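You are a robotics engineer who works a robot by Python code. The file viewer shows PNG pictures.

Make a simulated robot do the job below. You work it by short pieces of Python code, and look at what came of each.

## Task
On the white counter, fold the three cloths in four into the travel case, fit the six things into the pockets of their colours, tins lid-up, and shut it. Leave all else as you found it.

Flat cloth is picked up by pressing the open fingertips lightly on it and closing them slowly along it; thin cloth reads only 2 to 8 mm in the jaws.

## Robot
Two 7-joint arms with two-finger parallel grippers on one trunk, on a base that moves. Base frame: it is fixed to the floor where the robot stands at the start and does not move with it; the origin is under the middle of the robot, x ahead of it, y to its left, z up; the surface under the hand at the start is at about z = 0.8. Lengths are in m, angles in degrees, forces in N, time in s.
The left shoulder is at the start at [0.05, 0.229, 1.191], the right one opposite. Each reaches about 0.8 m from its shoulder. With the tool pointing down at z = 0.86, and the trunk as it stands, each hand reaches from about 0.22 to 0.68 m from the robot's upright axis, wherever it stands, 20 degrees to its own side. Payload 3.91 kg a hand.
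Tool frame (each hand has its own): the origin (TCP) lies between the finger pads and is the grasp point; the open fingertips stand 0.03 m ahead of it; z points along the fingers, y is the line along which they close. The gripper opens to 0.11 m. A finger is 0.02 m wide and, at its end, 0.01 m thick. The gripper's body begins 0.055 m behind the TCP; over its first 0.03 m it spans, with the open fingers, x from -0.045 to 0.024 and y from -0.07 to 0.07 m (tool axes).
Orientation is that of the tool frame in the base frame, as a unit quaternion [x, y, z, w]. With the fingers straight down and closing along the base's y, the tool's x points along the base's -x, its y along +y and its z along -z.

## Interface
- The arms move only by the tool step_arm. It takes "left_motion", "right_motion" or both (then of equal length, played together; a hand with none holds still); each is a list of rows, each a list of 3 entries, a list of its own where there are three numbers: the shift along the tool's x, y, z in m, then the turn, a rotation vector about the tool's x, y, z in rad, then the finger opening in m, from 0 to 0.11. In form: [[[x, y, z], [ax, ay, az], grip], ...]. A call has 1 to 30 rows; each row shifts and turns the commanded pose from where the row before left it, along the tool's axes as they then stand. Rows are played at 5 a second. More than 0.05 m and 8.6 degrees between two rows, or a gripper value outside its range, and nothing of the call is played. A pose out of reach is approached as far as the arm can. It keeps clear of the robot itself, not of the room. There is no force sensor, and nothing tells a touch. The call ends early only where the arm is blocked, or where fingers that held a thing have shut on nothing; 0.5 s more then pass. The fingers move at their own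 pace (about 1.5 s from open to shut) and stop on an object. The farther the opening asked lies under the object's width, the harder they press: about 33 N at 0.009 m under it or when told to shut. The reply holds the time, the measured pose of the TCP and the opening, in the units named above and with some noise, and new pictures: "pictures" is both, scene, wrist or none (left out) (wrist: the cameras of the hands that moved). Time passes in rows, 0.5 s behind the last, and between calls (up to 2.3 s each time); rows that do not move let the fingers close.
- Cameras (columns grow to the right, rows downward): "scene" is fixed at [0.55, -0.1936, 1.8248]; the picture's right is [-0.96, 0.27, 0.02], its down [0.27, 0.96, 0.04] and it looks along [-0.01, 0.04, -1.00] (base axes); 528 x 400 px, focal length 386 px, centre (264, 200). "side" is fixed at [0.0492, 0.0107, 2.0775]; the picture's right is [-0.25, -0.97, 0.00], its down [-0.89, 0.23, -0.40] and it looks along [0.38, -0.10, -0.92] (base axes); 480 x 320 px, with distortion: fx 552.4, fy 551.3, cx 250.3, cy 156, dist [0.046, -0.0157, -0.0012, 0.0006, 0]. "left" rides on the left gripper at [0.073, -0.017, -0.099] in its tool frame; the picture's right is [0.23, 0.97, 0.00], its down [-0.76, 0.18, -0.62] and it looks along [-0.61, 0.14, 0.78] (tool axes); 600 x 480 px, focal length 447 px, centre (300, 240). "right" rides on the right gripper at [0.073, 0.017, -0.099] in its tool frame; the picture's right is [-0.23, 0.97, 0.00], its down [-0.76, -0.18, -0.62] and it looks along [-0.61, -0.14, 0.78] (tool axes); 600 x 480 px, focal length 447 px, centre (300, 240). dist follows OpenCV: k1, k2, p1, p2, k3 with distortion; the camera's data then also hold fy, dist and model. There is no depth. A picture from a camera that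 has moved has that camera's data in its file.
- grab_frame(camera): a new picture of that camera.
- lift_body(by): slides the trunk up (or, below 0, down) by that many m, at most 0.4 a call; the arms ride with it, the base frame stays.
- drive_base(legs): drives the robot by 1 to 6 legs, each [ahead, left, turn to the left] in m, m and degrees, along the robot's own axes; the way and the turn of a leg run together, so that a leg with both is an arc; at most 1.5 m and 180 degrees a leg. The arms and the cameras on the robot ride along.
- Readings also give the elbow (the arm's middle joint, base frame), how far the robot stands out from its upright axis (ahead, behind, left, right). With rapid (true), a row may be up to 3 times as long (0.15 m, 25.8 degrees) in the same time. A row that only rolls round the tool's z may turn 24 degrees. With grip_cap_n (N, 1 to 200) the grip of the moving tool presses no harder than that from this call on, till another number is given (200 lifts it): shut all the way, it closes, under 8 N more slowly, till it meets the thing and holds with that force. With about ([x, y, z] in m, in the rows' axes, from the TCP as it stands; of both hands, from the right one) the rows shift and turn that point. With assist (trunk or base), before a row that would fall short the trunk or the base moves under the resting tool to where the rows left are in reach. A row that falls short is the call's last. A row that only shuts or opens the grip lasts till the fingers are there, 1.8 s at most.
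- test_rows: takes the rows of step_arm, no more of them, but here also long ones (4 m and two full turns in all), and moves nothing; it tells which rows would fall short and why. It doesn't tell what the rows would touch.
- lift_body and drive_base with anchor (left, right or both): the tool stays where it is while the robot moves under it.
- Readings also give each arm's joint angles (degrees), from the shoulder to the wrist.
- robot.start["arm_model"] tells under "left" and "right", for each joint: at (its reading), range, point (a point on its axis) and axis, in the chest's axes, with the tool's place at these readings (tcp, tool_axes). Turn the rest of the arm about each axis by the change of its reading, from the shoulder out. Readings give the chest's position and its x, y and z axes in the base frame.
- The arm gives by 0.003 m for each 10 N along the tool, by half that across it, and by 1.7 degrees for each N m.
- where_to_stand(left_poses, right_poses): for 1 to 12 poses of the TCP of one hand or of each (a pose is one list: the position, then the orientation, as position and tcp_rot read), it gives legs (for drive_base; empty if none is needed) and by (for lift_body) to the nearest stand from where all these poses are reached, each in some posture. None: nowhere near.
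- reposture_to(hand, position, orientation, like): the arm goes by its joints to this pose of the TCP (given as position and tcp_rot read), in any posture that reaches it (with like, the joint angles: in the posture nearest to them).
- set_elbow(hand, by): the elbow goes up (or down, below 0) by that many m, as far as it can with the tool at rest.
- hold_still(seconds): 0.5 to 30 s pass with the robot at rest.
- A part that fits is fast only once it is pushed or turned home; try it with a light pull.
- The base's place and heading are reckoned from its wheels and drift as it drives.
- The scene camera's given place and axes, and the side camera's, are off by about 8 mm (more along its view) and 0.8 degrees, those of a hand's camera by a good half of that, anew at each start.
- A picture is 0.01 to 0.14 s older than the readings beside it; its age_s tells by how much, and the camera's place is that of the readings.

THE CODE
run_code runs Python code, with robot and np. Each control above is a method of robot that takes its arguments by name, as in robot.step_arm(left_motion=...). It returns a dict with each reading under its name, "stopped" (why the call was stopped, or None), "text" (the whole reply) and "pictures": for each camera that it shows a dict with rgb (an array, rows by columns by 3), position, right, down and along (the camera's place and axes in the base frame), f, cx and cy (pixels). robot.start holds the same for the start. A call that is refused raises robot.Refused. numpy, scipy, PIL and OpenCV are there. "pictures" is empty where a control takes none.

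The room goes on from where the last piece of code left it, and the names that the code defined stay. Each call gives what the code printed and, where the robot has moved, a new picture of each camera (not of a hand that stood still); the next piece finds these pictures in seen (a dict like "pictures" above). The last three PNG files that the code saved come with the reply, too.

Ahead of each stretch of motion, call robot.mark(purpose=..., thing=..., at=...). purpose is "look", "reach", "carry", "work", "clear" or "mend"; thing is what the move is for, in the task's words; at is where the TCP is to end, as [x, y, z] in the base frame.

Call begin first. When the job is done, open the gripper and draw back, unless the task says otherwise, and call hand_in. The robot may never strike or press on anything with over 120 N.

Request:
begin()

```text
The code runs in /workdir/runs/start0.
time_s: 0.0
left_position: [0.5787, 0.0941, 0.9954]
left_tcp_rot: [-0.001, 1.0, -0.003, 0.002]
left_gripper_width: 0.11
left_joint angles: [67.0, 6.3, -42.8, 61.5, 45.5, -112.2, 36.0]
left_elbow: [0.341, 0.2489, 1.084]
right_position: [0.4533, -0.1506, 0.9689]
right_tcp_rot: [0.0, 1.0, -0.001, -0.004]
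right_gripper_width: 0.11
right_joint angles: [73.9, 37.9, -75.0, 102.4, -101.1, 97.6, -117.9]
right_elbow: [0.2979, -0.4041, 1.1252]
trunk travel left (down, up): [-0.411, 0.092]
robot x, y, heading: [-0.0039, 0.0003, -0.2]
stands out: [0.62, 0.3, 0.32, 0.47]
chest position: [-0.0001, 0.0001, 1.191]
chest axes: [[1.0, 0.0, 0.0], [0.0, 1.0, 0.0], [0.0, 0.0, 1.0]]
at 0 s; pictures: scene, right, left, side
```

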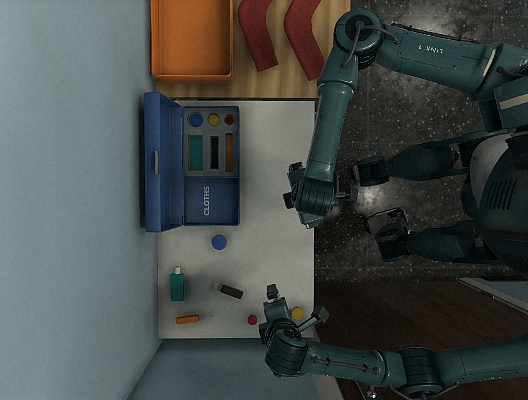

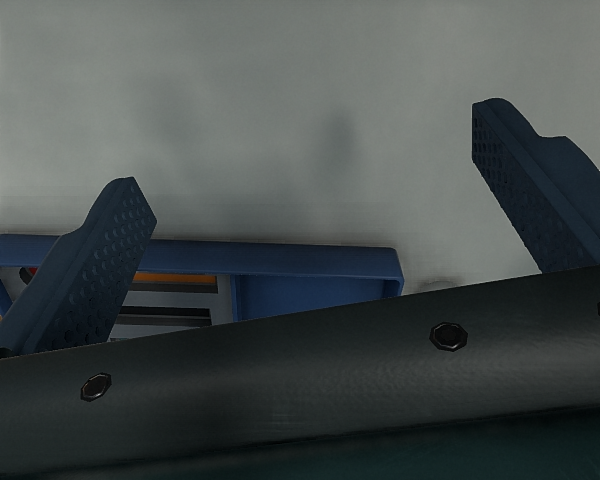

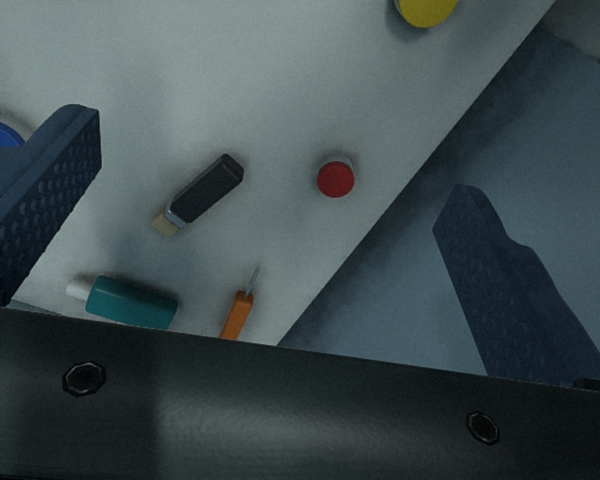

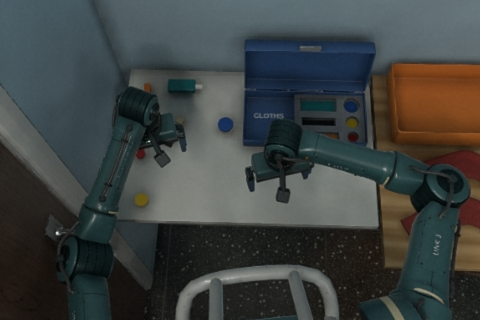

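```python
from PIL import Image
import cv2, json
print(robot.start.keys())
for k,v in robot.start.items():
    if k not in ('pictures','text'): print(k, v)
for k,p in robot.start['pictures'].items():
    print(k, {a:b for a,b in p.items() if a!='rgb'})
def up(rgb, name, s=3, box=None):
    im=Image.fromarray(rgb)
    if box: im=im.crop(box)
    im=im.resize((int(im.width*s),int(im.height*s)),Image.LANCZOS); im.save(name)
up(robot.start['pictures']['scene']['rgb'],'a.png',3)
up(robot.start['pictures']['side']['rgb'],'b.png',3)
```

```text
dict_keys(['stopped', 'text', 'time_s', 'left_position', 'left_tcp_rot', 'left_gripper_width', 'left_joint angles', 'left_elbow', 'right_position', 'right_tcp_rot', 'right_gripper_width', 'right_joint angles', 'right_elbow', 'trunk travel left (down, up)', 'robot x, y, heading', 'stands out', 'chest position', 'chest axes', 'pictures', 'arm_model'])
stopped None
time_s 0.0
left_position [0.5787, 0.0941, 0.9954]
left_tcp_rot [-0.001, 1.0, -0.003, 0.002]
left_gripper_width 0.11
left_joint angles [67.0, 6.3, -42.8, 61.5, 45.5, -112.2, 36.0]
left_elbow [0.341, 0.2489, 1.084]
right_position [0.4533, -0.1506, 0.9689]
right_tcp_rot [0.0, 1.0, -0.001, -0.004]
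right_gripper_width 0.11
right_joint angles [73.9, 37.9, -75.0, 102.4, -101.1, 97.6, -117.9]
right_elbow [0.2979, -0.4041, 1.1252]
trunk travel left (down, up) [-0.411, 0.092]
robot x, y, heading [-0.0039, 0.0003, -0.2]
stands out [0.62, 0.3, 0.32, 0.47]
chest position [-0.0001, 0.0001, 1.191]
chest axes [[1.0, 0.0, 0.0], [0.0, 1.0, 0.0], [0.0, 0.0, 1.0]]
arm_model {'left': {'at': [67.02, 6.27, -42.84, 61.51, 45.47, -112.17, 36.04], 'range': [[-66.0, 170.0], [-23.0, 147.0], [-147.0, 147.0], [2.0, 144.0], [-164.0, 164.0], [-115.0, 115.0], [-172.0, 172.0]], 'point': [[0.05, 0.1646, 0.0], [0.05, 0.229, 0.0], [0.1351, 0.2392, -0.0361], [0.3408, 0.2494, -0.1074], [0.4253, 0.2057, -0.0836], [0.578, 0.0951, -0.0055], [0.5782, 0.0949, -0.0605]], 'axis': [[0.0, -1.0, 0.0], [0.3904, 0.0, 0.9207], [-0.9151, -0.1093, 0.388], [-0.1917, -0.7288, -0.6573], [-0.7482, 0.5419, -0.3827], [-0.5872, -0.8094, 0.0018], [-0.0036, 0.0048, 1.0]], 'slides': [False, False, False, False, False, False, False], 'tcp': [0.5786, 0.0942, -0.1955], 'tool_axes': [[-1.0, -0.0015, -0.0036], [-0.0015, 1.0, -0.0048], [0.0036, -0.0048, -1.0]]}, 'right': {'at': [73.86, 37.95, -75.03, 102.36, -101.06, 97.64, -117.9], 'range': [[-66.0, 170.0], [-23.0, 147.0], [-147.0, 147.0], [2.0, 144.0], [-164.0, 164.0], [-115.0, 115.0], [-172.0, 172.0]], 'point': [[0.05, -0.1646, 0.0], [0.05, -0.229, 0.0], [0.1204, -0.2862, -0.0204], [0.2977, -0.4044, -0.0663], [0.3599, -0.3291, -0.058], [0.4549, -0.1504, -0.0319], [0.4544, -0.1505, -0.0869]], 'axis': [[0.0, -1.0, 0.0], [-0.2781, 0.0, -0.9606], [0.7575, -0.615, -0.2193], [0.116, -0.2037, 0.9721], [0.4655, 0.8758, 0.1279], [-0.8834, 0.4686, 0.0063], [-0.008, -0.0015, -1.0]], 'slides': [False, False, False, False, False, False, False], 'tcp': [0.4533, -0.1507, -0.2219], 'tool_axes':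 [[-1.0, 0.0007, 0.008], [0.0007, 1.0, -0.0015], [-0.008, -0.0015, -1.0]]}}
scene {'position': array([ 0.55  , -0.1936,  1.8248]), 'right': array([-0.9623,  0.2713,  0.0178]), 'down': array([0.2718, 0.9616, 0.0368]), 'along': array([-0.0072,  0.0402, -0.9992]), 'f': 386.3, 'cx': 264.0, 'cy': 200.0, 'age_s': 0.043}
right {'position': array([ 0.3818, -0.1333,  1.0684]), 'right': array([ 0.2286,  0.9735, -0.0029]), 'down': array([ 0.7669, -0.1782,  0.6165]), 'along': array([ 0.5997, -0.1432, -0.7873]), 'f': 446.7, 'cx': 300.0, 'cy': 240.0, 'age_s': 0.035}
left {'position': array([0.505 , 0.0787, 1.094 ]), 'right': array([-0.228 ,  0.9737, -0.0048]), 'down': array([0.7599, 0.181 , 0.6243]), 'along': array([ 0.6088,  0.1386, -0.7811]), 'f': 446.7, 'cx': 300.0, 'cy': 240.0, 'age_s': 0.029}
side {'position': array([0.0492, 0.0107, 2.0775]), 'right': array([-0.2515, -0.9679,  0.    ]), 'down': array([-0.8881,  0.2308, -0.3975]), 'along': array([ 0.3847, -0.1   , -0.9176]), 'f': 552.4, 'cx': 250.3, 'cy': 156.0, 'fy': 551.3, 'dist': array([ 0.046 , -0.0157, -0.0012,  0.0006,  0.    ]), 'model': 'radial', 'age_s': 0.042}
at 0 s; pictures: a.png, b.png
```

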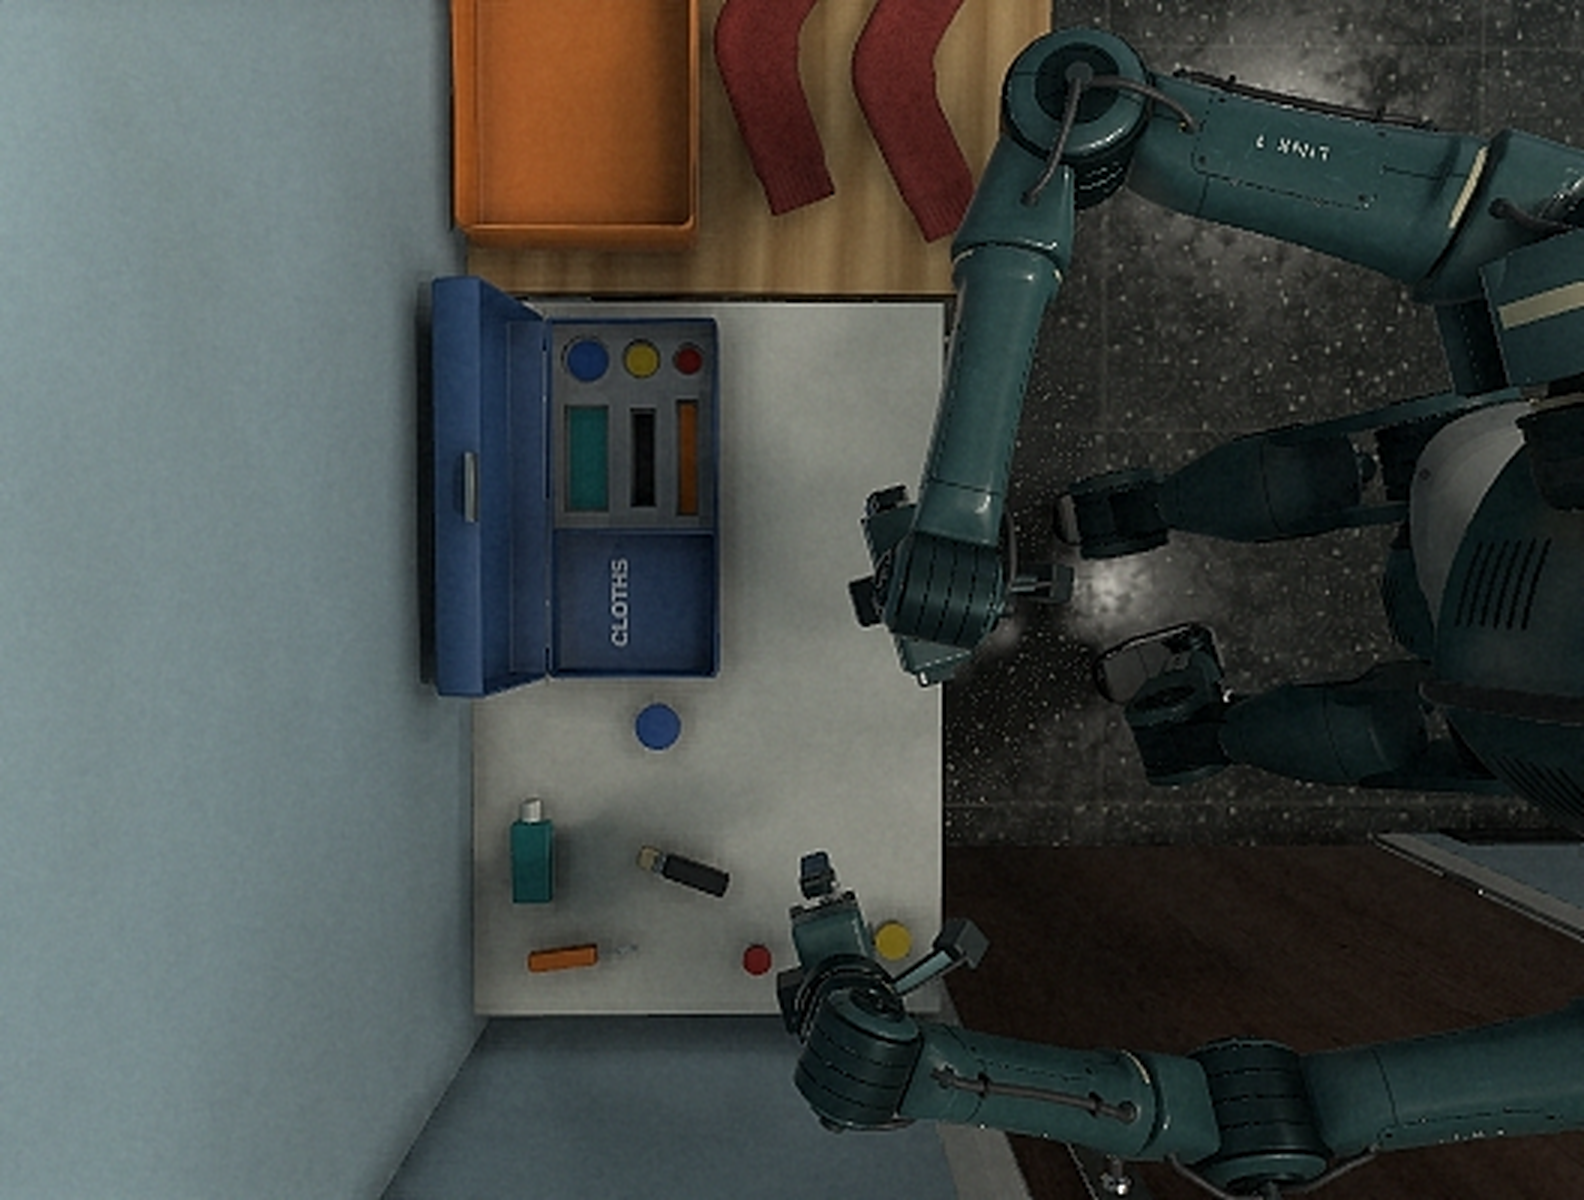

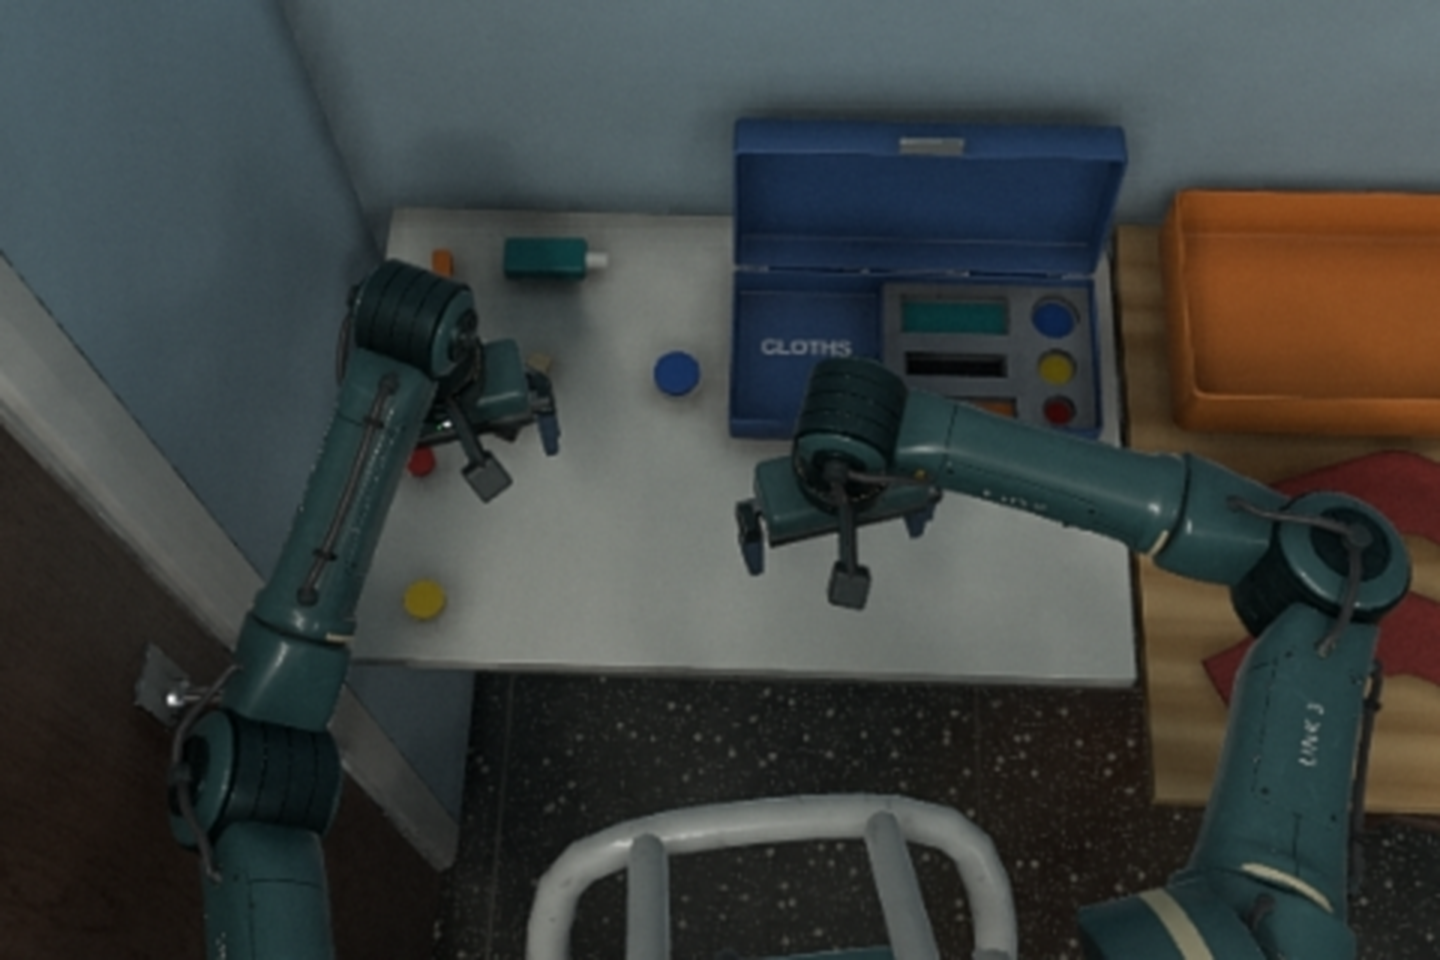

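```python
def avg(cam,n=6):
    fr=[robot.grab_frame(camera=cam) for _ in range(n)]
    p=dict(fr[-1]['pictures'][cam]); p['rgb']=np.mean([f['pictures'][cam]['rgb'].astype(float) for f in fr],0)
    return p,fr[-1]
ps,r=avg('scene'); pd,r=avg('side')
print(r['text'])
def st(rgb,lo,hi,g=1.0):
    return (np.clip((rgb.astype(float)-lo)/(hi-lo),0,1)**g*255).astype(np.uint8)
up(st(ps['rgb'],70,170),'a.png',4,(130,80,340,360))
up(st(pd['rgb'],70,150),'b.png',4,(100,30,400,250))
up(st(ps['rgb'],0,160,0.6),'c.png',3)
```

```text
taken
at 0 s; pictures: a.png, b.png, c.png
```

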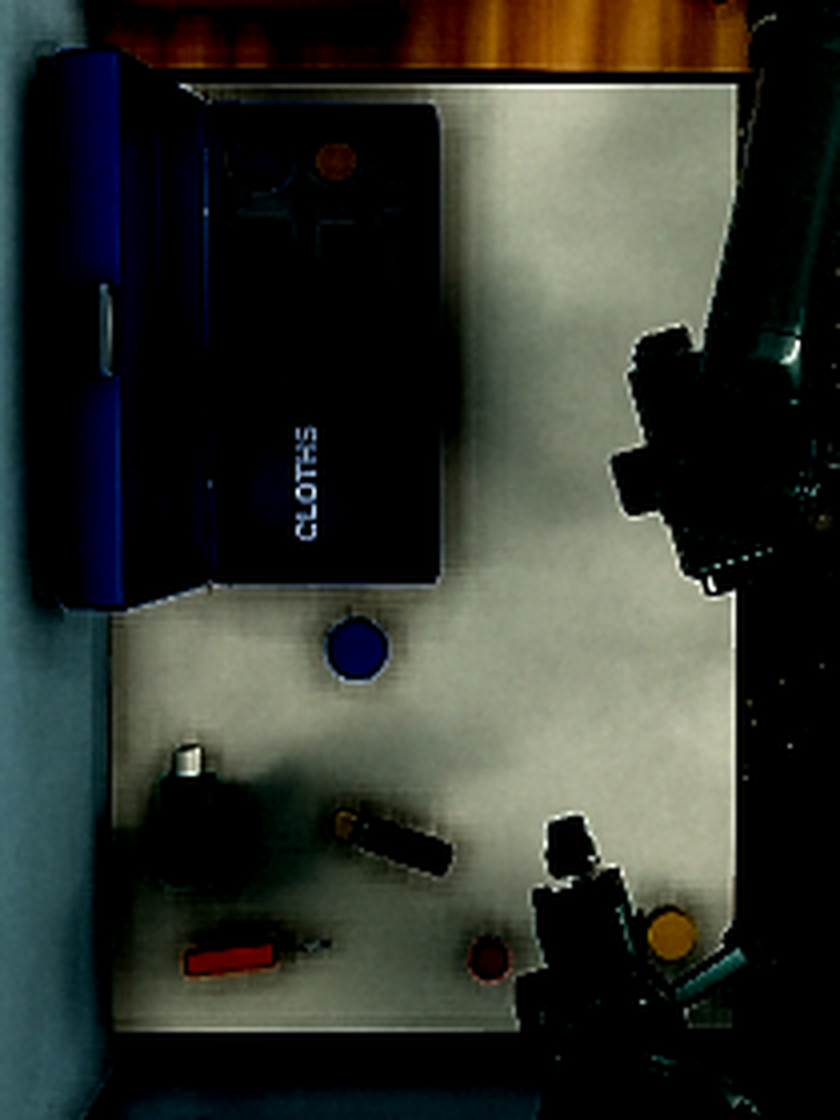

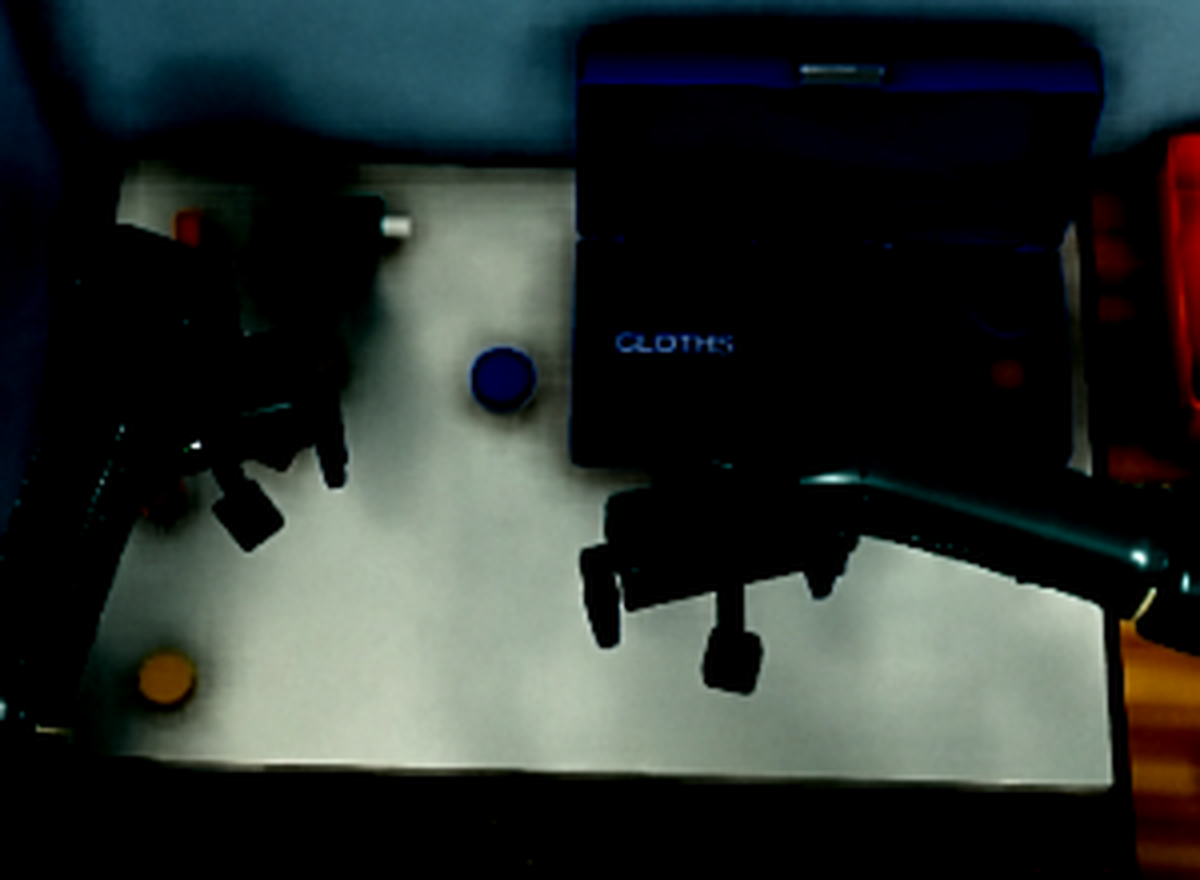

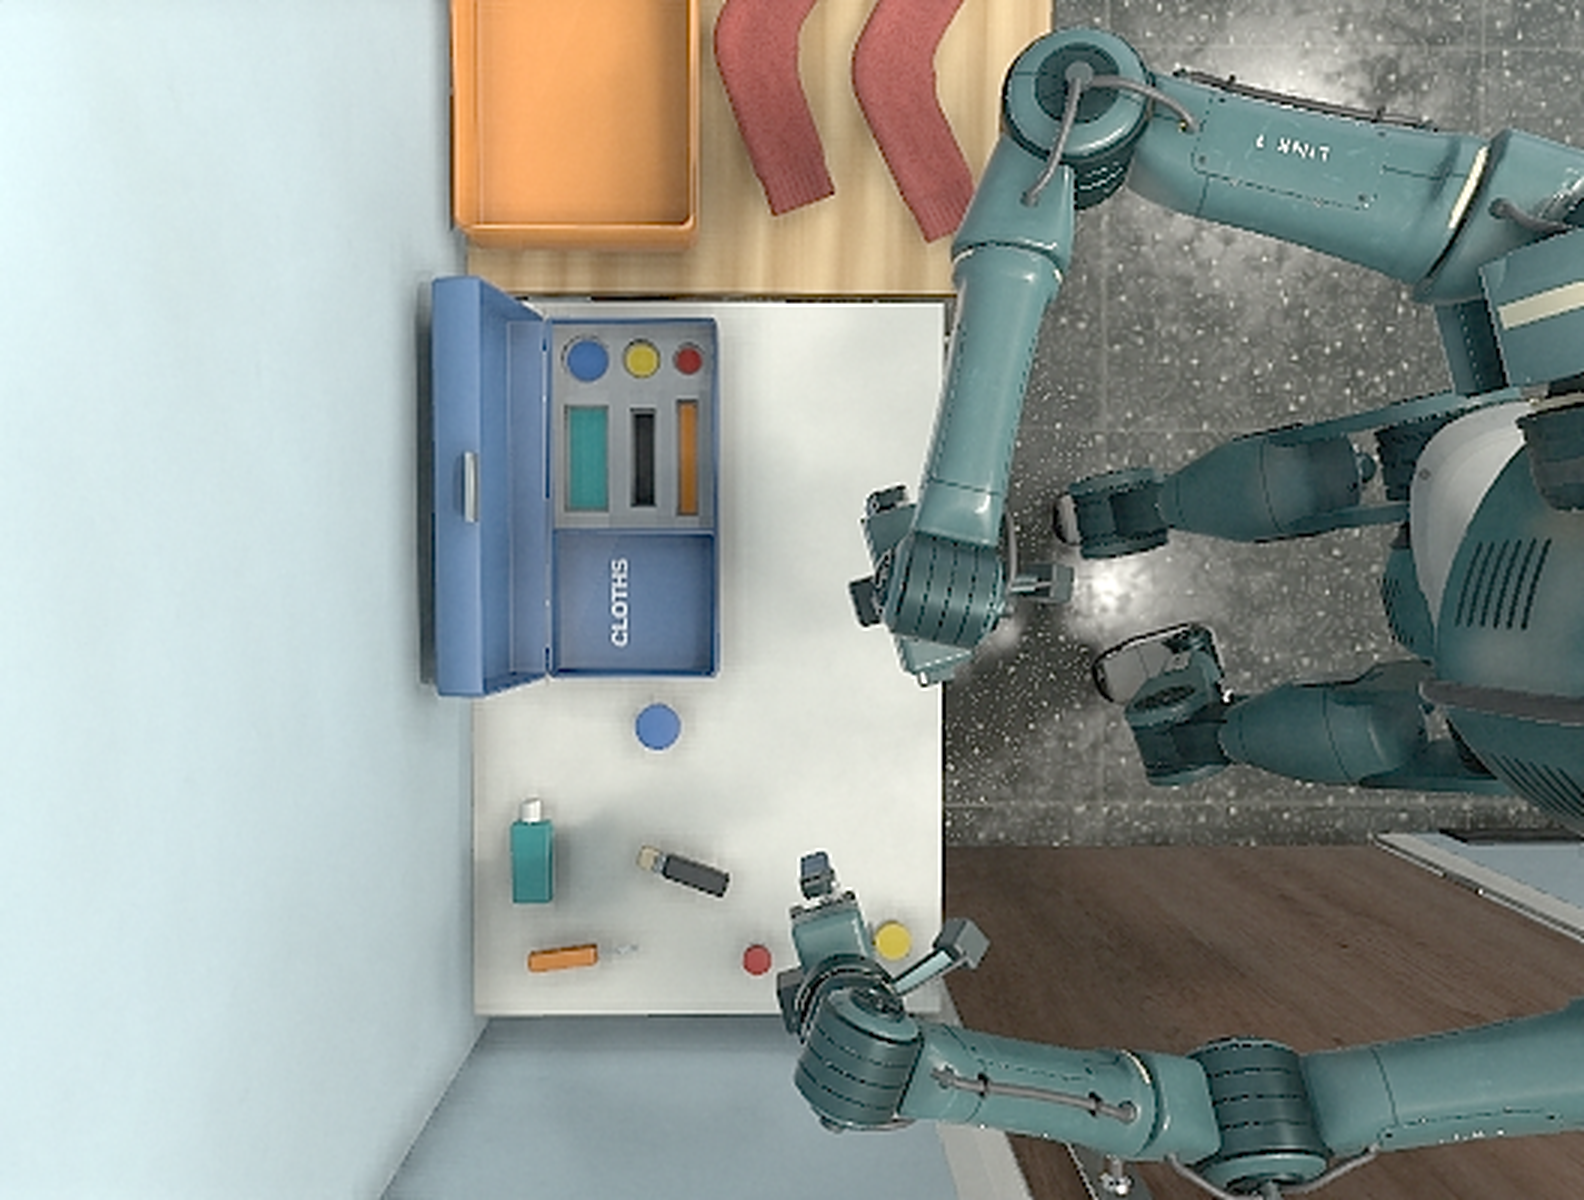

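```python
pr,r=avg('right'); pl,r=avg('left')
up(st(pr['rgb'],70,140),'a.png',2)
up(st(pl['rgb'],0,160,0.7),'b.png',2)
up(st(pd['rgb'],0,160,0.6),'c.png',3)
```

```text
at 0 s; pictures: a.png, b.png, c.png
```

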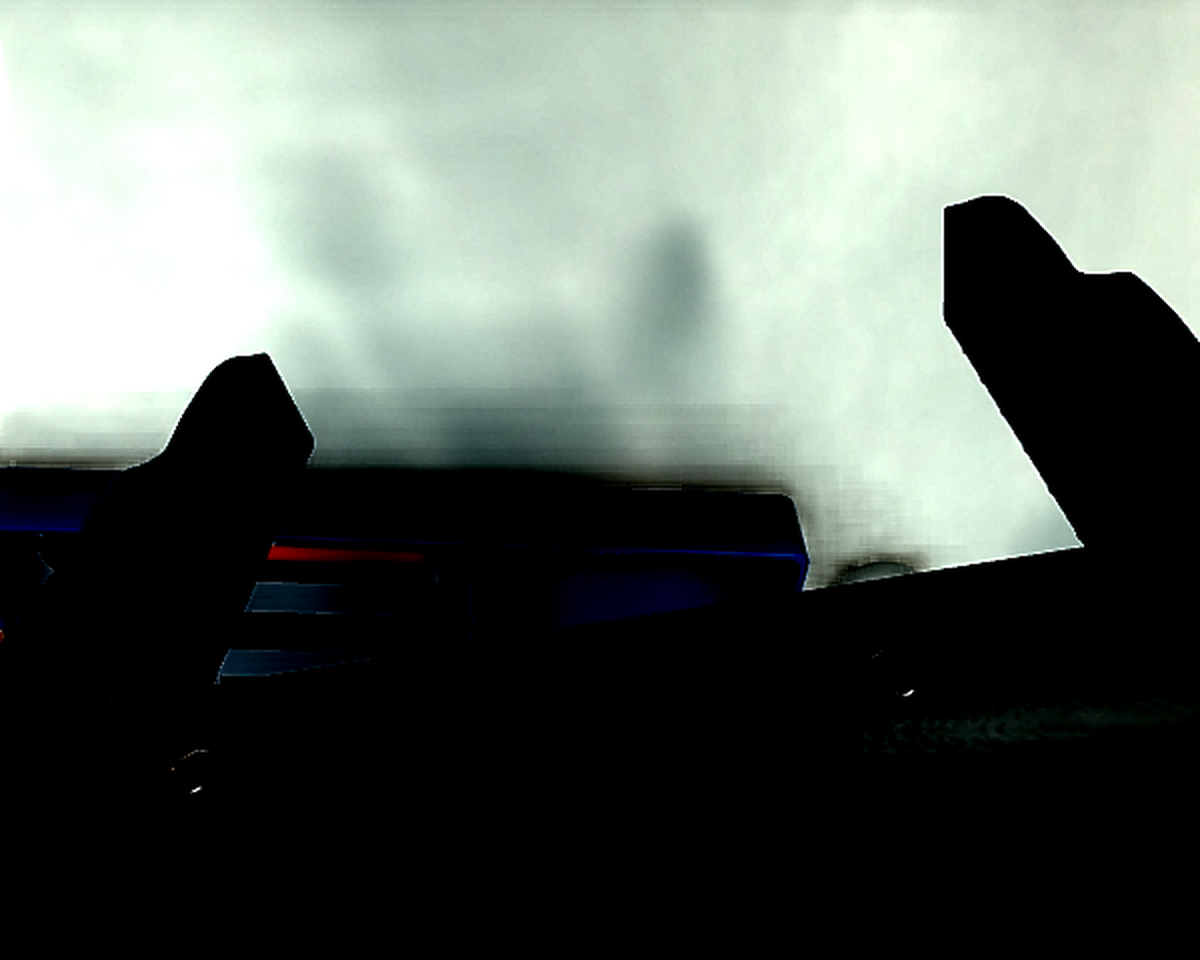

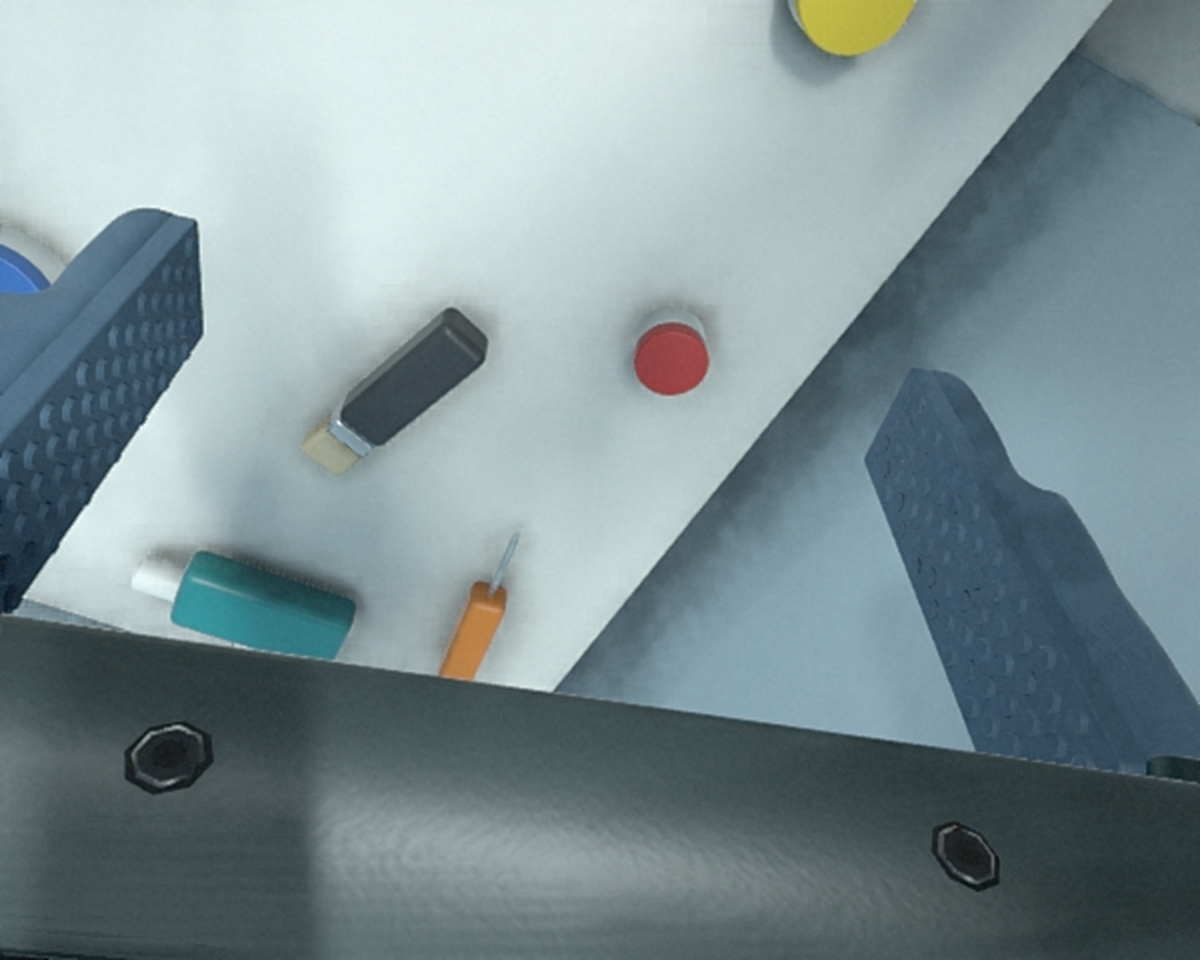

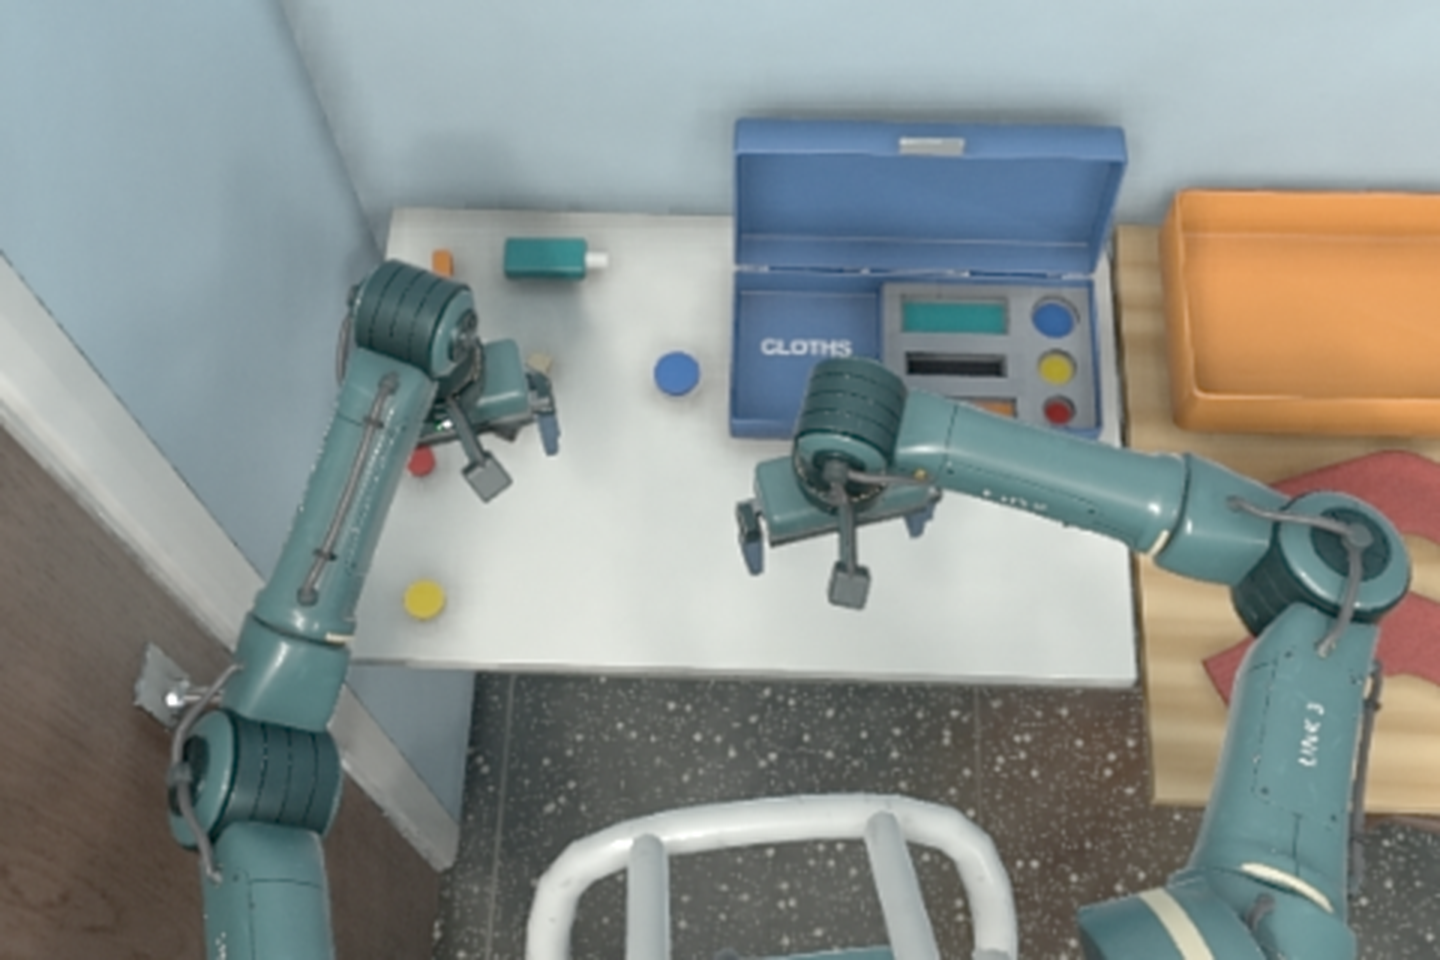

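```python
from scipy.spatial.transform import Rotation as Rot, Slerp
np.set_printoptions(precision=4,suppress=True,linewidth=150)
def ray(p,u,v):
    if 'dist' in p:
        K=np.array([[p['f'],0,p['cx']],[0,p['fy'],p['cy']],[0,0,1]])
        x,y=cv2.undistortPoints(np.array([[[u,v]]],float),K,np.array(p['dist']))[0,0]
    else:
        x=(u-p['cx'])/p['f']; y=(v-p['cy'])/p['f']
    d=p['along']+x*p['right']+y*p['down']
    return np.array(p['position'],float),d/np.linalg.norm(d)
def onz(p,u,v,z):
    o,d=ray(p,u,v); return o+d*(z-o[2])/d[2]
def proj(p,P):
    P=np.atleast_2d(P)-p['position']
    c=np.stack([P@p['right'],P@p['down'],P@p['along']],1)
    if 'dist' in p:
        K=np.array([[p['f'],0,p['cx']],[0,p['fy'],p['cy']],[0,0,1]])
        return cv2.projectPoints(c,np.zeros(3),np.zeros(3),K,np.array(p['dist']))[0][:,0]
    return np.stack([p['cx']+p['f']*c[:,0]/c[:,2],p['cy']+p['f']*c[:,1]/c[:,2]],1)
def tri(*obs):
    A=np.zeros((3,3));b=np.zeros(3);R=[]
    for p,u,v in obs:
        o,d=ray(p,u,v);M=np.eye(3)-np.outer(d,d);A+=M;b+=M@o;R.append((o,M))
    X=np.linalg.solve(A,b)
    return X,[round(float(np.linalg.norm(M@(X-o))),4) for o,M in R]
pts={'blue tin':((658,726),(677,373)),'yellow tin':((892,940),(424,599)),'red tin':((757,959),(421,460)),
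 'counter FR':((944,303),(1134,680)),'counter BL':((475,1013),(394,209)),'case FL':((719,676),(730,422)),
 'latch':((470,486),(932,146)),'blue pocket':((587,360),(1052,320)),'red pocket':((688,360),(1057,412)),'wood FL':((1051,295),(1155,803))}
for k,(a,b) in pts.items():
    print(k,tri((ps,a[0]/3,a[1]/3),(pd,b[0]/3,b[1]/3)))
print('red', tri((ps,757/3,959/3),(pl,336,179.5)))
for a in [(944,303),(944,1013),(475,1013),(475,700)]: print(a,onz(ps,a[0]/3,a[1]/3,0.8))
print('wall floor line',onz(ps,950/3,846/3,0),onz(ps,1380/3,842/3,0))
print('wall floor side',onz(pd,472/3,680/3,0),onz(pd,458/3,850/3,0))
import time
```

```text
blue tin (array([ 0.6827, -0.0836,  0.8149]), [0.0054, 0.0054])
yellow tin (array([0.5376, 0.1591, 0.8093]), [0.0033, 0.0033])
red tin (array([0.6562, 0.1396, 0.8164]), [0.0038, 0.0038])
counter FR (array([ 0.3367, -0.377 ,  0.7782]), [0.0061, 0.0061])
counter BL (array([0.9102, 0.1204, 0.806 ]), [0.0039, 0.0039])
case FL (array([ 0.6181, -0.1133,  0.8338]), [0.0059, 0.0059])
latch (array([ 0.7425, -0.3089,  0.9816]), [0.0072, 0.0072])
blue pocket (array([ 0.6558, -0.4101,  0.8025]), [0.0073, 0.0073])
red pocket (array([ 0.5709, -0.3864,  0.8011]), [0.007, 0.007])
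wood FL (array([ 0.2399, -0.3597,  0.7724]), [0.0069, 0.0069])
red (array([0.6571, 0.1395, 0.8243]), [0.0008, 0.0008])
(944, 303) [ 0.3432 -0.3674  0.8   ]
(944, 1013) [0.5119 0.2423 0.8   ]
(475, 1013) [0.9149 0.1256 0.8   ]
(475, 700) [ 0.8362 -0.1435  0.8   ]
wall floor line [0.4011 0.3255 0.    ] [-0.2648  0.5097 -0.    ]
wall floor side [0.7212 0.2085 0.    ] [0.5112 0.2655 0.    ]
at 0 s; pictures: none, as the robot has not moved
```

```python
R0=np.diag([-1.,1,-1])
def ori(yaw=0,pitch=0,roll=0):
    # yaw about base z (deg), pitch: fingers lean forward (along heading), roll: fingers lean to the left
    return (Rot.from_euler('z',yaw,degrees=True)*Rot.from_euler('y',-pitch,degrees=True)*Rot.from_euler('x',roll,degrees=True)).as_matrix()@R0
S={'last':robot.start}
CMD={}
def sync(r=None,hands=('left','right')):
    r=r or S['last']
    for h in hands:
        g=CMD[h][2] if h in CMD else r[h+'_gripper_width']
        CMD[h]=[np.array(r[h+'_position'],float),Rot.from_quat(r[h+'_tcp_rot']).as_matrix(),g]
sync()
def plan(h,wps,v=0.04,w=7.5,ease=True,n=None,rnd=0.0):
    """wps: list of (pos,R,grip); None keeps. v: m per row, w: deg per row. Returns list of poses."""
    p,R,g=CMD[h]; P=[p];Rs=[R];G=[g]
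    for wp in wps:
        P.append(P[-1] if wp[0] is None else np.array(wp[0],float)); Rs.append(Rs[-1] if wp[1] is None else wp[1]); G.append(G[-1] if len(wp)<3 or wp[2] is None else wp[2])
    L=[max(np.linalg.norm(P[i+1]-P[i])/v,np.degrees(Rot.from_matrix(Rs[i].T@Rs[i+1]).magnitude())/w,1e-3) for i in range(len(wps))]
    T=np.concatenate([[0],np.cumsum(L)]); tot=T[-1]
    N=n or int(np.ceil(tot+(1.5 if ease and tot>1.5 else 0)))
    if ease and N>3:
        wt=np.ones(N); wt[0]=wt[-1]=0.45; wt[1]=wt[-2]=0.85
    else: wt=np.ones(N)
    s=np.cumsum(wt)/wt.sum()*tot; s[-1]=tot
    sl=Slerp(T,Rot.from_matrix(np.array(Rs))); P=np.array(P)
    def pos(t): return np.array([np.interp(t,T,P[:,k]) for k in range(3)])
    out=[]
    for t in s:
        t=min(t,tot); r_=min(rnd,t,tot-t)
        pp=np.mean([pos(t+a*r_) for a in np.linspace(-1,1,7)],0) if r_>0 else pos(t)
        out.append((pp,sl(t).as_matrix(),float(np.interp(t,T,G))))
    return out
def rows_of(h,poses,start=None):
    p,R,g=start or CMD[h]; rows=[]
    for q,Q,gg in poses:
        rows.append([[float(x) for x in R.T@(q-p)],[float(x) for x in Rot.from_matrix(R.T@Q).as_rotvec()],float(np.clip(gg,0,0.11))]); p,R=q,Q
    return rows
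def show(r,hands=('left','right')):
    for h in hands:
        e=np.array(r[h+'_position'])-CMD[h][0]
        ea=np.degrees(Rot.from_matrix(CMD[h][1].T@Rot.from_quat(r[h+'_tcp_rot']).as_matrix()).as_rotvec())
        print(h,'pos',r[h+'_position'],'err mm',(e*1000).round(1),'deg',ea.round(1),'grip',r[h+'_gripper_width'],'elbow',r[h+'_elbow'],'q',r[h+'_joint angles'])
    print('t',r['time_s'],'stopped',r['stopped'],'chest',r['chest position'],'base',r['robot x, y, heading'])
def play(left=None,right=None,pictures=None,quiet=False,**kw):
    d={k:list(v) for k,v in (('left',left),('right',right)) if v}
    N=max(len(v) for v in d.values())
    for k in d: d[k]+= [d[k][-1]]*(N-len(d[k]))
    for i in range(0,N,30):
        a={h+'_motion':rows_of(h,d[h][i:i+30]) for h in d}
        if pictures and i+30>=N: a['pictures']=pictures
        r=robot.step_arm(**a,**kw); S['last']=r
        for h in d: CMD[h]=list(d[h][min(i+30,N)-1])
        if r['stopped']:
            print('STOPPED',r['text']); show(r,d.keys()); sync(r,d.keys()); return r
    if not quiet: show(r,d.keys())
    return r
def test(h,poses):
    if len(poses)>30: poses=[poses[i] for i in np.linspace(0,len(poses)-1,30).round().astype(int)]
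    r=robot.test_rows(**{h+'_motion':rows_of(h,poses)}); print(r['text'])
    return r
pl1=plan('right',[((0.40,-0.30,1.12),ori(-100,45))])
print(len(pl1)); test('right',pl1)
```

```text
16
every row is in reach
at 0 s; pictures: scene, side
```

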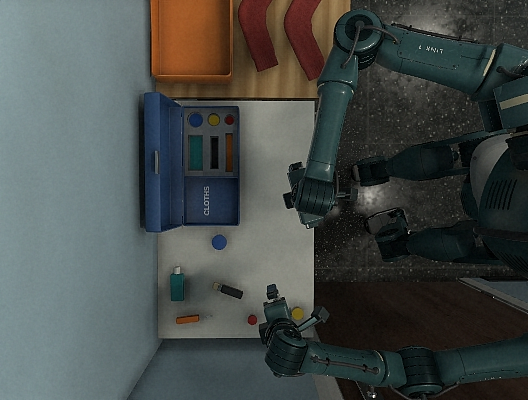

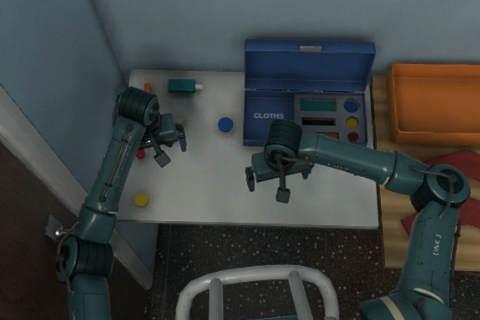

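```python
pl1=plan('right',[((0.36,-0.48,1.12),ori(-110,42))])
test('right',pl1)
robot.mark(purpose='look',thing='the three cloths',at=[0.36,-0.48,1.12])
r=play(right=pl1)
def upright(p,name,s=2,g=0.7,hi=180):
    a=st(p['rgb'],0,hi,g)
    if p['down'][2]>0: a=a[::-1,::-1].copy()
    up(a,name,s)
pr,_=avg('right',3); upright(pr,'a.png')
```

```text
every row is in reach
right pos [0.3594, -0.48, 1.1206] err mm [-0.6  0.   0.6] deg [ 0.2 -0.1  0. ] grip 0.11 elbow [0.143, -0.5059, 1.2969] q [145.6, 65.3, -144.5, 109.8, -98.0, 115.1, -41.4]
t 4.0 stopped None chest [-0.0001, 0.0001, 1.1909] base [-0.0039, 0.0003, -0.2]
at 4 s; pictures: scene, right, side, a.png
```

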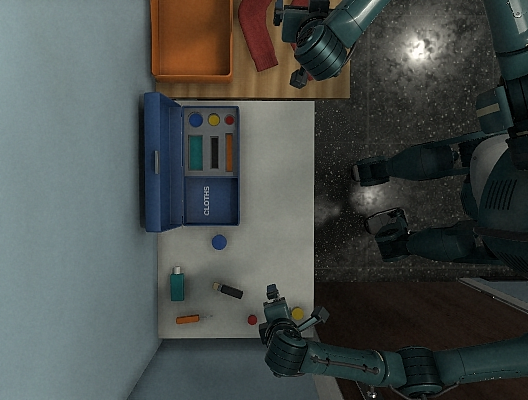

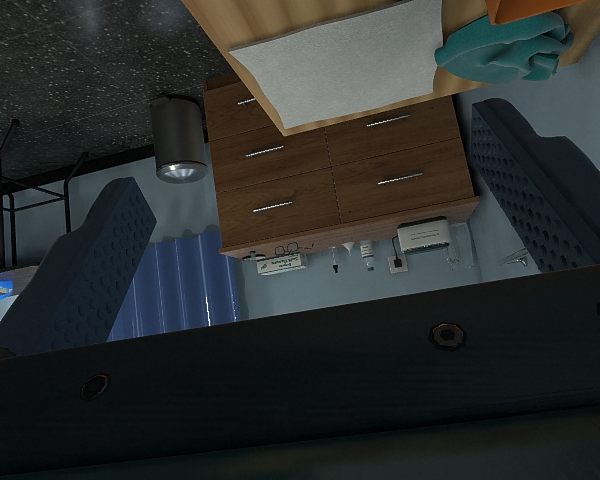

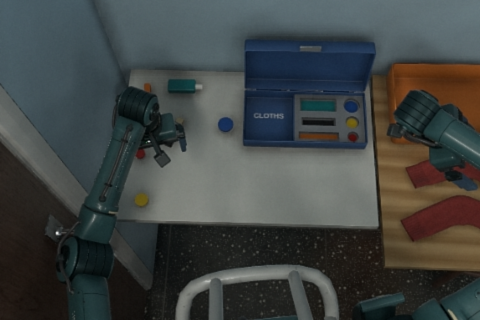

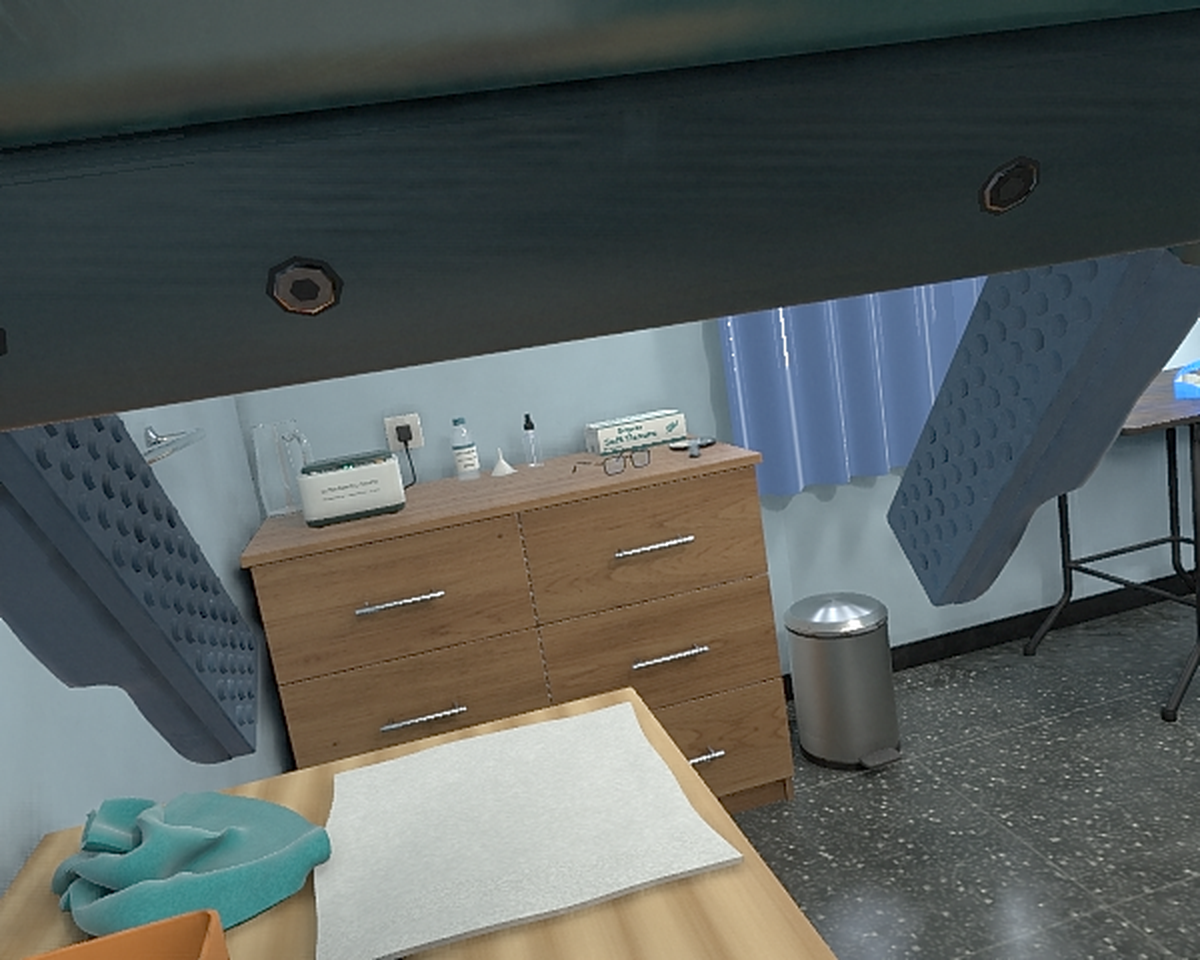

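```python
U=np.array([np.cos(np.radians(-15.75)),np.sin(np.radians(-15.75)),0]); V=np.array([-U[1],U[0],0]); Z=np.array([0,0,1.])
def uv(P): P=np.array(P); return np.array([P@U,P@V,P[2]])
def xy(u,v,z): return u*U+v*V+z*Z
for a in [(335,772),(632,703),(742,858),(320,960),(55,880),(328,850),(632,688),(45,833)]:
    print(a,uv(onz(pr,599.5-a[0]/2,479.5-a[1]/2,0.79)))
for a in [(553,535),(712,535),(712,672),(553,672)]:
    print('compartment',uv(onz(ps,a[0]/3,a[1]/3,0.84)))
LOOK1=pr
# kinematic model
AM=robot.start['arm_model']
def fk(h,q,chest=None):
    m=AM[h]; Rm=np.eye(3); t=np.zeros(3); pts=[]
    for i in range(7):
        a=np.array(m['axis'][i]); a=a/np.linalg.norm(a); p=np.array(m['point'][i])
        pts.append(Rm@p+t)
        Ri=Rot.from_rotvec(a*np.radians(q[i]-m['at'][i])).as_matrix()
        t=t+Rm@(p-Ri@p); Rm=Rm@Ri
    r=S['last']; c=np.array(r['chest position']) if chest is None else np.array(chest[0]); A=np.array(r['chest axes']).T if chest is None else chest[1]
    return A@(Rm@np.array(m['tcp'])+t)+c, A@Rm@np.array(m['tool_axes']).T, np.array(pts)@A.T+c
print(fk('right',S['last']['right_joint angles'])[:2], CMD['right'][:2])
pl2=plan('right',[((0.08,-0.62,1.10),ori(-175,42))])
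test('right',pl2)
```

```text
(335, 772) [ 0.6059 -1.0266  0.79  ]
(632, 703) [ 0.3329 -1.0147  0.79  ]
(742, 858) [ 0.3354 -0.7478  0.79  ]
(320, 960) [ 0.6041 -0.7705  0.79  ]
(55, 880) [ 0.8126 -0.9609  0.79  ]
(328, 850) [ 0.6056 -0.8971  0.79  ]
(632, 688) [ 0.3233 -1.0476  0.79  ]
(45, 833) [ 0.8484 -1.0496  0.79  ]
compartment [ 0.7664 -0.0559  0.84  ]
compartment [ 0.6321 -0.056   0.84  ]
compartment [0.6324 0.0605 0.84  ]
compartment [0.7673 0.0602 0.84  ]
(array([ 0.3598, -0.48  ,  1.1205]), array([[ 0.2541,  0.9397, -0.2289],
       [ 0.6974, -0.342 , -0.6298],
       [-0.6702,  0.0004, -0.7423]])) [array([ 0.36, -0.48,  1.12]), array([[ 0.2542,  0.9397, -0.2289],
       [ 0.6983, -0.342 , -0.6288],
       [-0.6691,  0.    , -0.7431]])]
right hand would fall short: row 1, 2, 3, 4, 5, 6, 7, 8, 9, 10, 11 (row 1: joint 3, 6 at its end (1 is at the shoulder); short by 0.007 m and 1.0 degrees; another posture of the arm reaches the last pose; with assist the robot looks for a place from which the rows are in reach)
at 4 s; pictures: scene, side
```

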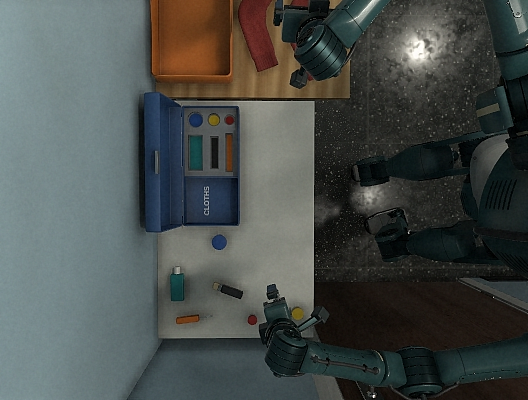

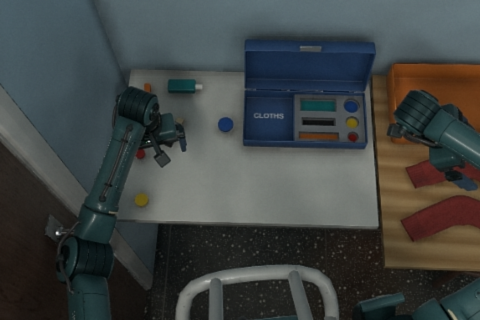

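```python
for wps in [[((0.25,-0.68,1.10),ori(-115,42)),((0.05,-0.75,1.10),ori(-165,42))],
            [((0.15,-0.78,1.08),ori(-165,42))],
            [((0.05,-0.78,1.05),ori(-165,45))],
            [((0.28,-0.66,1.08),ori(-115,42)),((0.0,-0.78,1.05),ori(-170,45))]]:
    test('right',plan('right',wps,rnd=2))
up(st(LOOK1['rgb'],0,200,0.7)[::-1,::-1].copy(),'a.png',4,(400,100,600,400))
```

```text
right hand would fall short: row 1, 2, 3, 4, 5, 6, 7, 8, 9, 10, 11, 12, 13, 14 (row 1: joint 3, 6 at its end (1 is at the shoulder); short by 0.004 m and 0.0 degrees; another posture of the arm reaches the last pose; with assist the robot looks for a place from which the rows are in reach)
right hand would fall short: row 1, 2, 3, 4, 5, 6, 7 (row 1: joint 3, 6 at its end (1 is at the shoulder); short by 0.006 m and 1.0 degrees; another posture of the arm reaches the last pose; with assist the robot looks for a place from which the rows are in reach)
right hand would fall short: row 1, 2, 3, 4, 5, 6, 7, 8, 9, 10 (row 1: joint 3, 6 at its end (1 is at the shoulder); short by 0.007 m and 1.0 degrees; another posture of the arm reaches the last pose; with assist the robot looks for a place from which the rows are in reach)
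right hand would fall short: row 2, 3, 4, 5, 6, 7, 8, 9, 10, 11, 12, 13, 14, 15 (row 2: joint 3, 6 at its end (1 is at the shoulder); short by 0.031 m and 1.0 degrees; another posture of the arm reaches the last pose; with assist the robot looks for a place from which the rows are in reach)
at 4 s; pictures: scene, side, a.png
```

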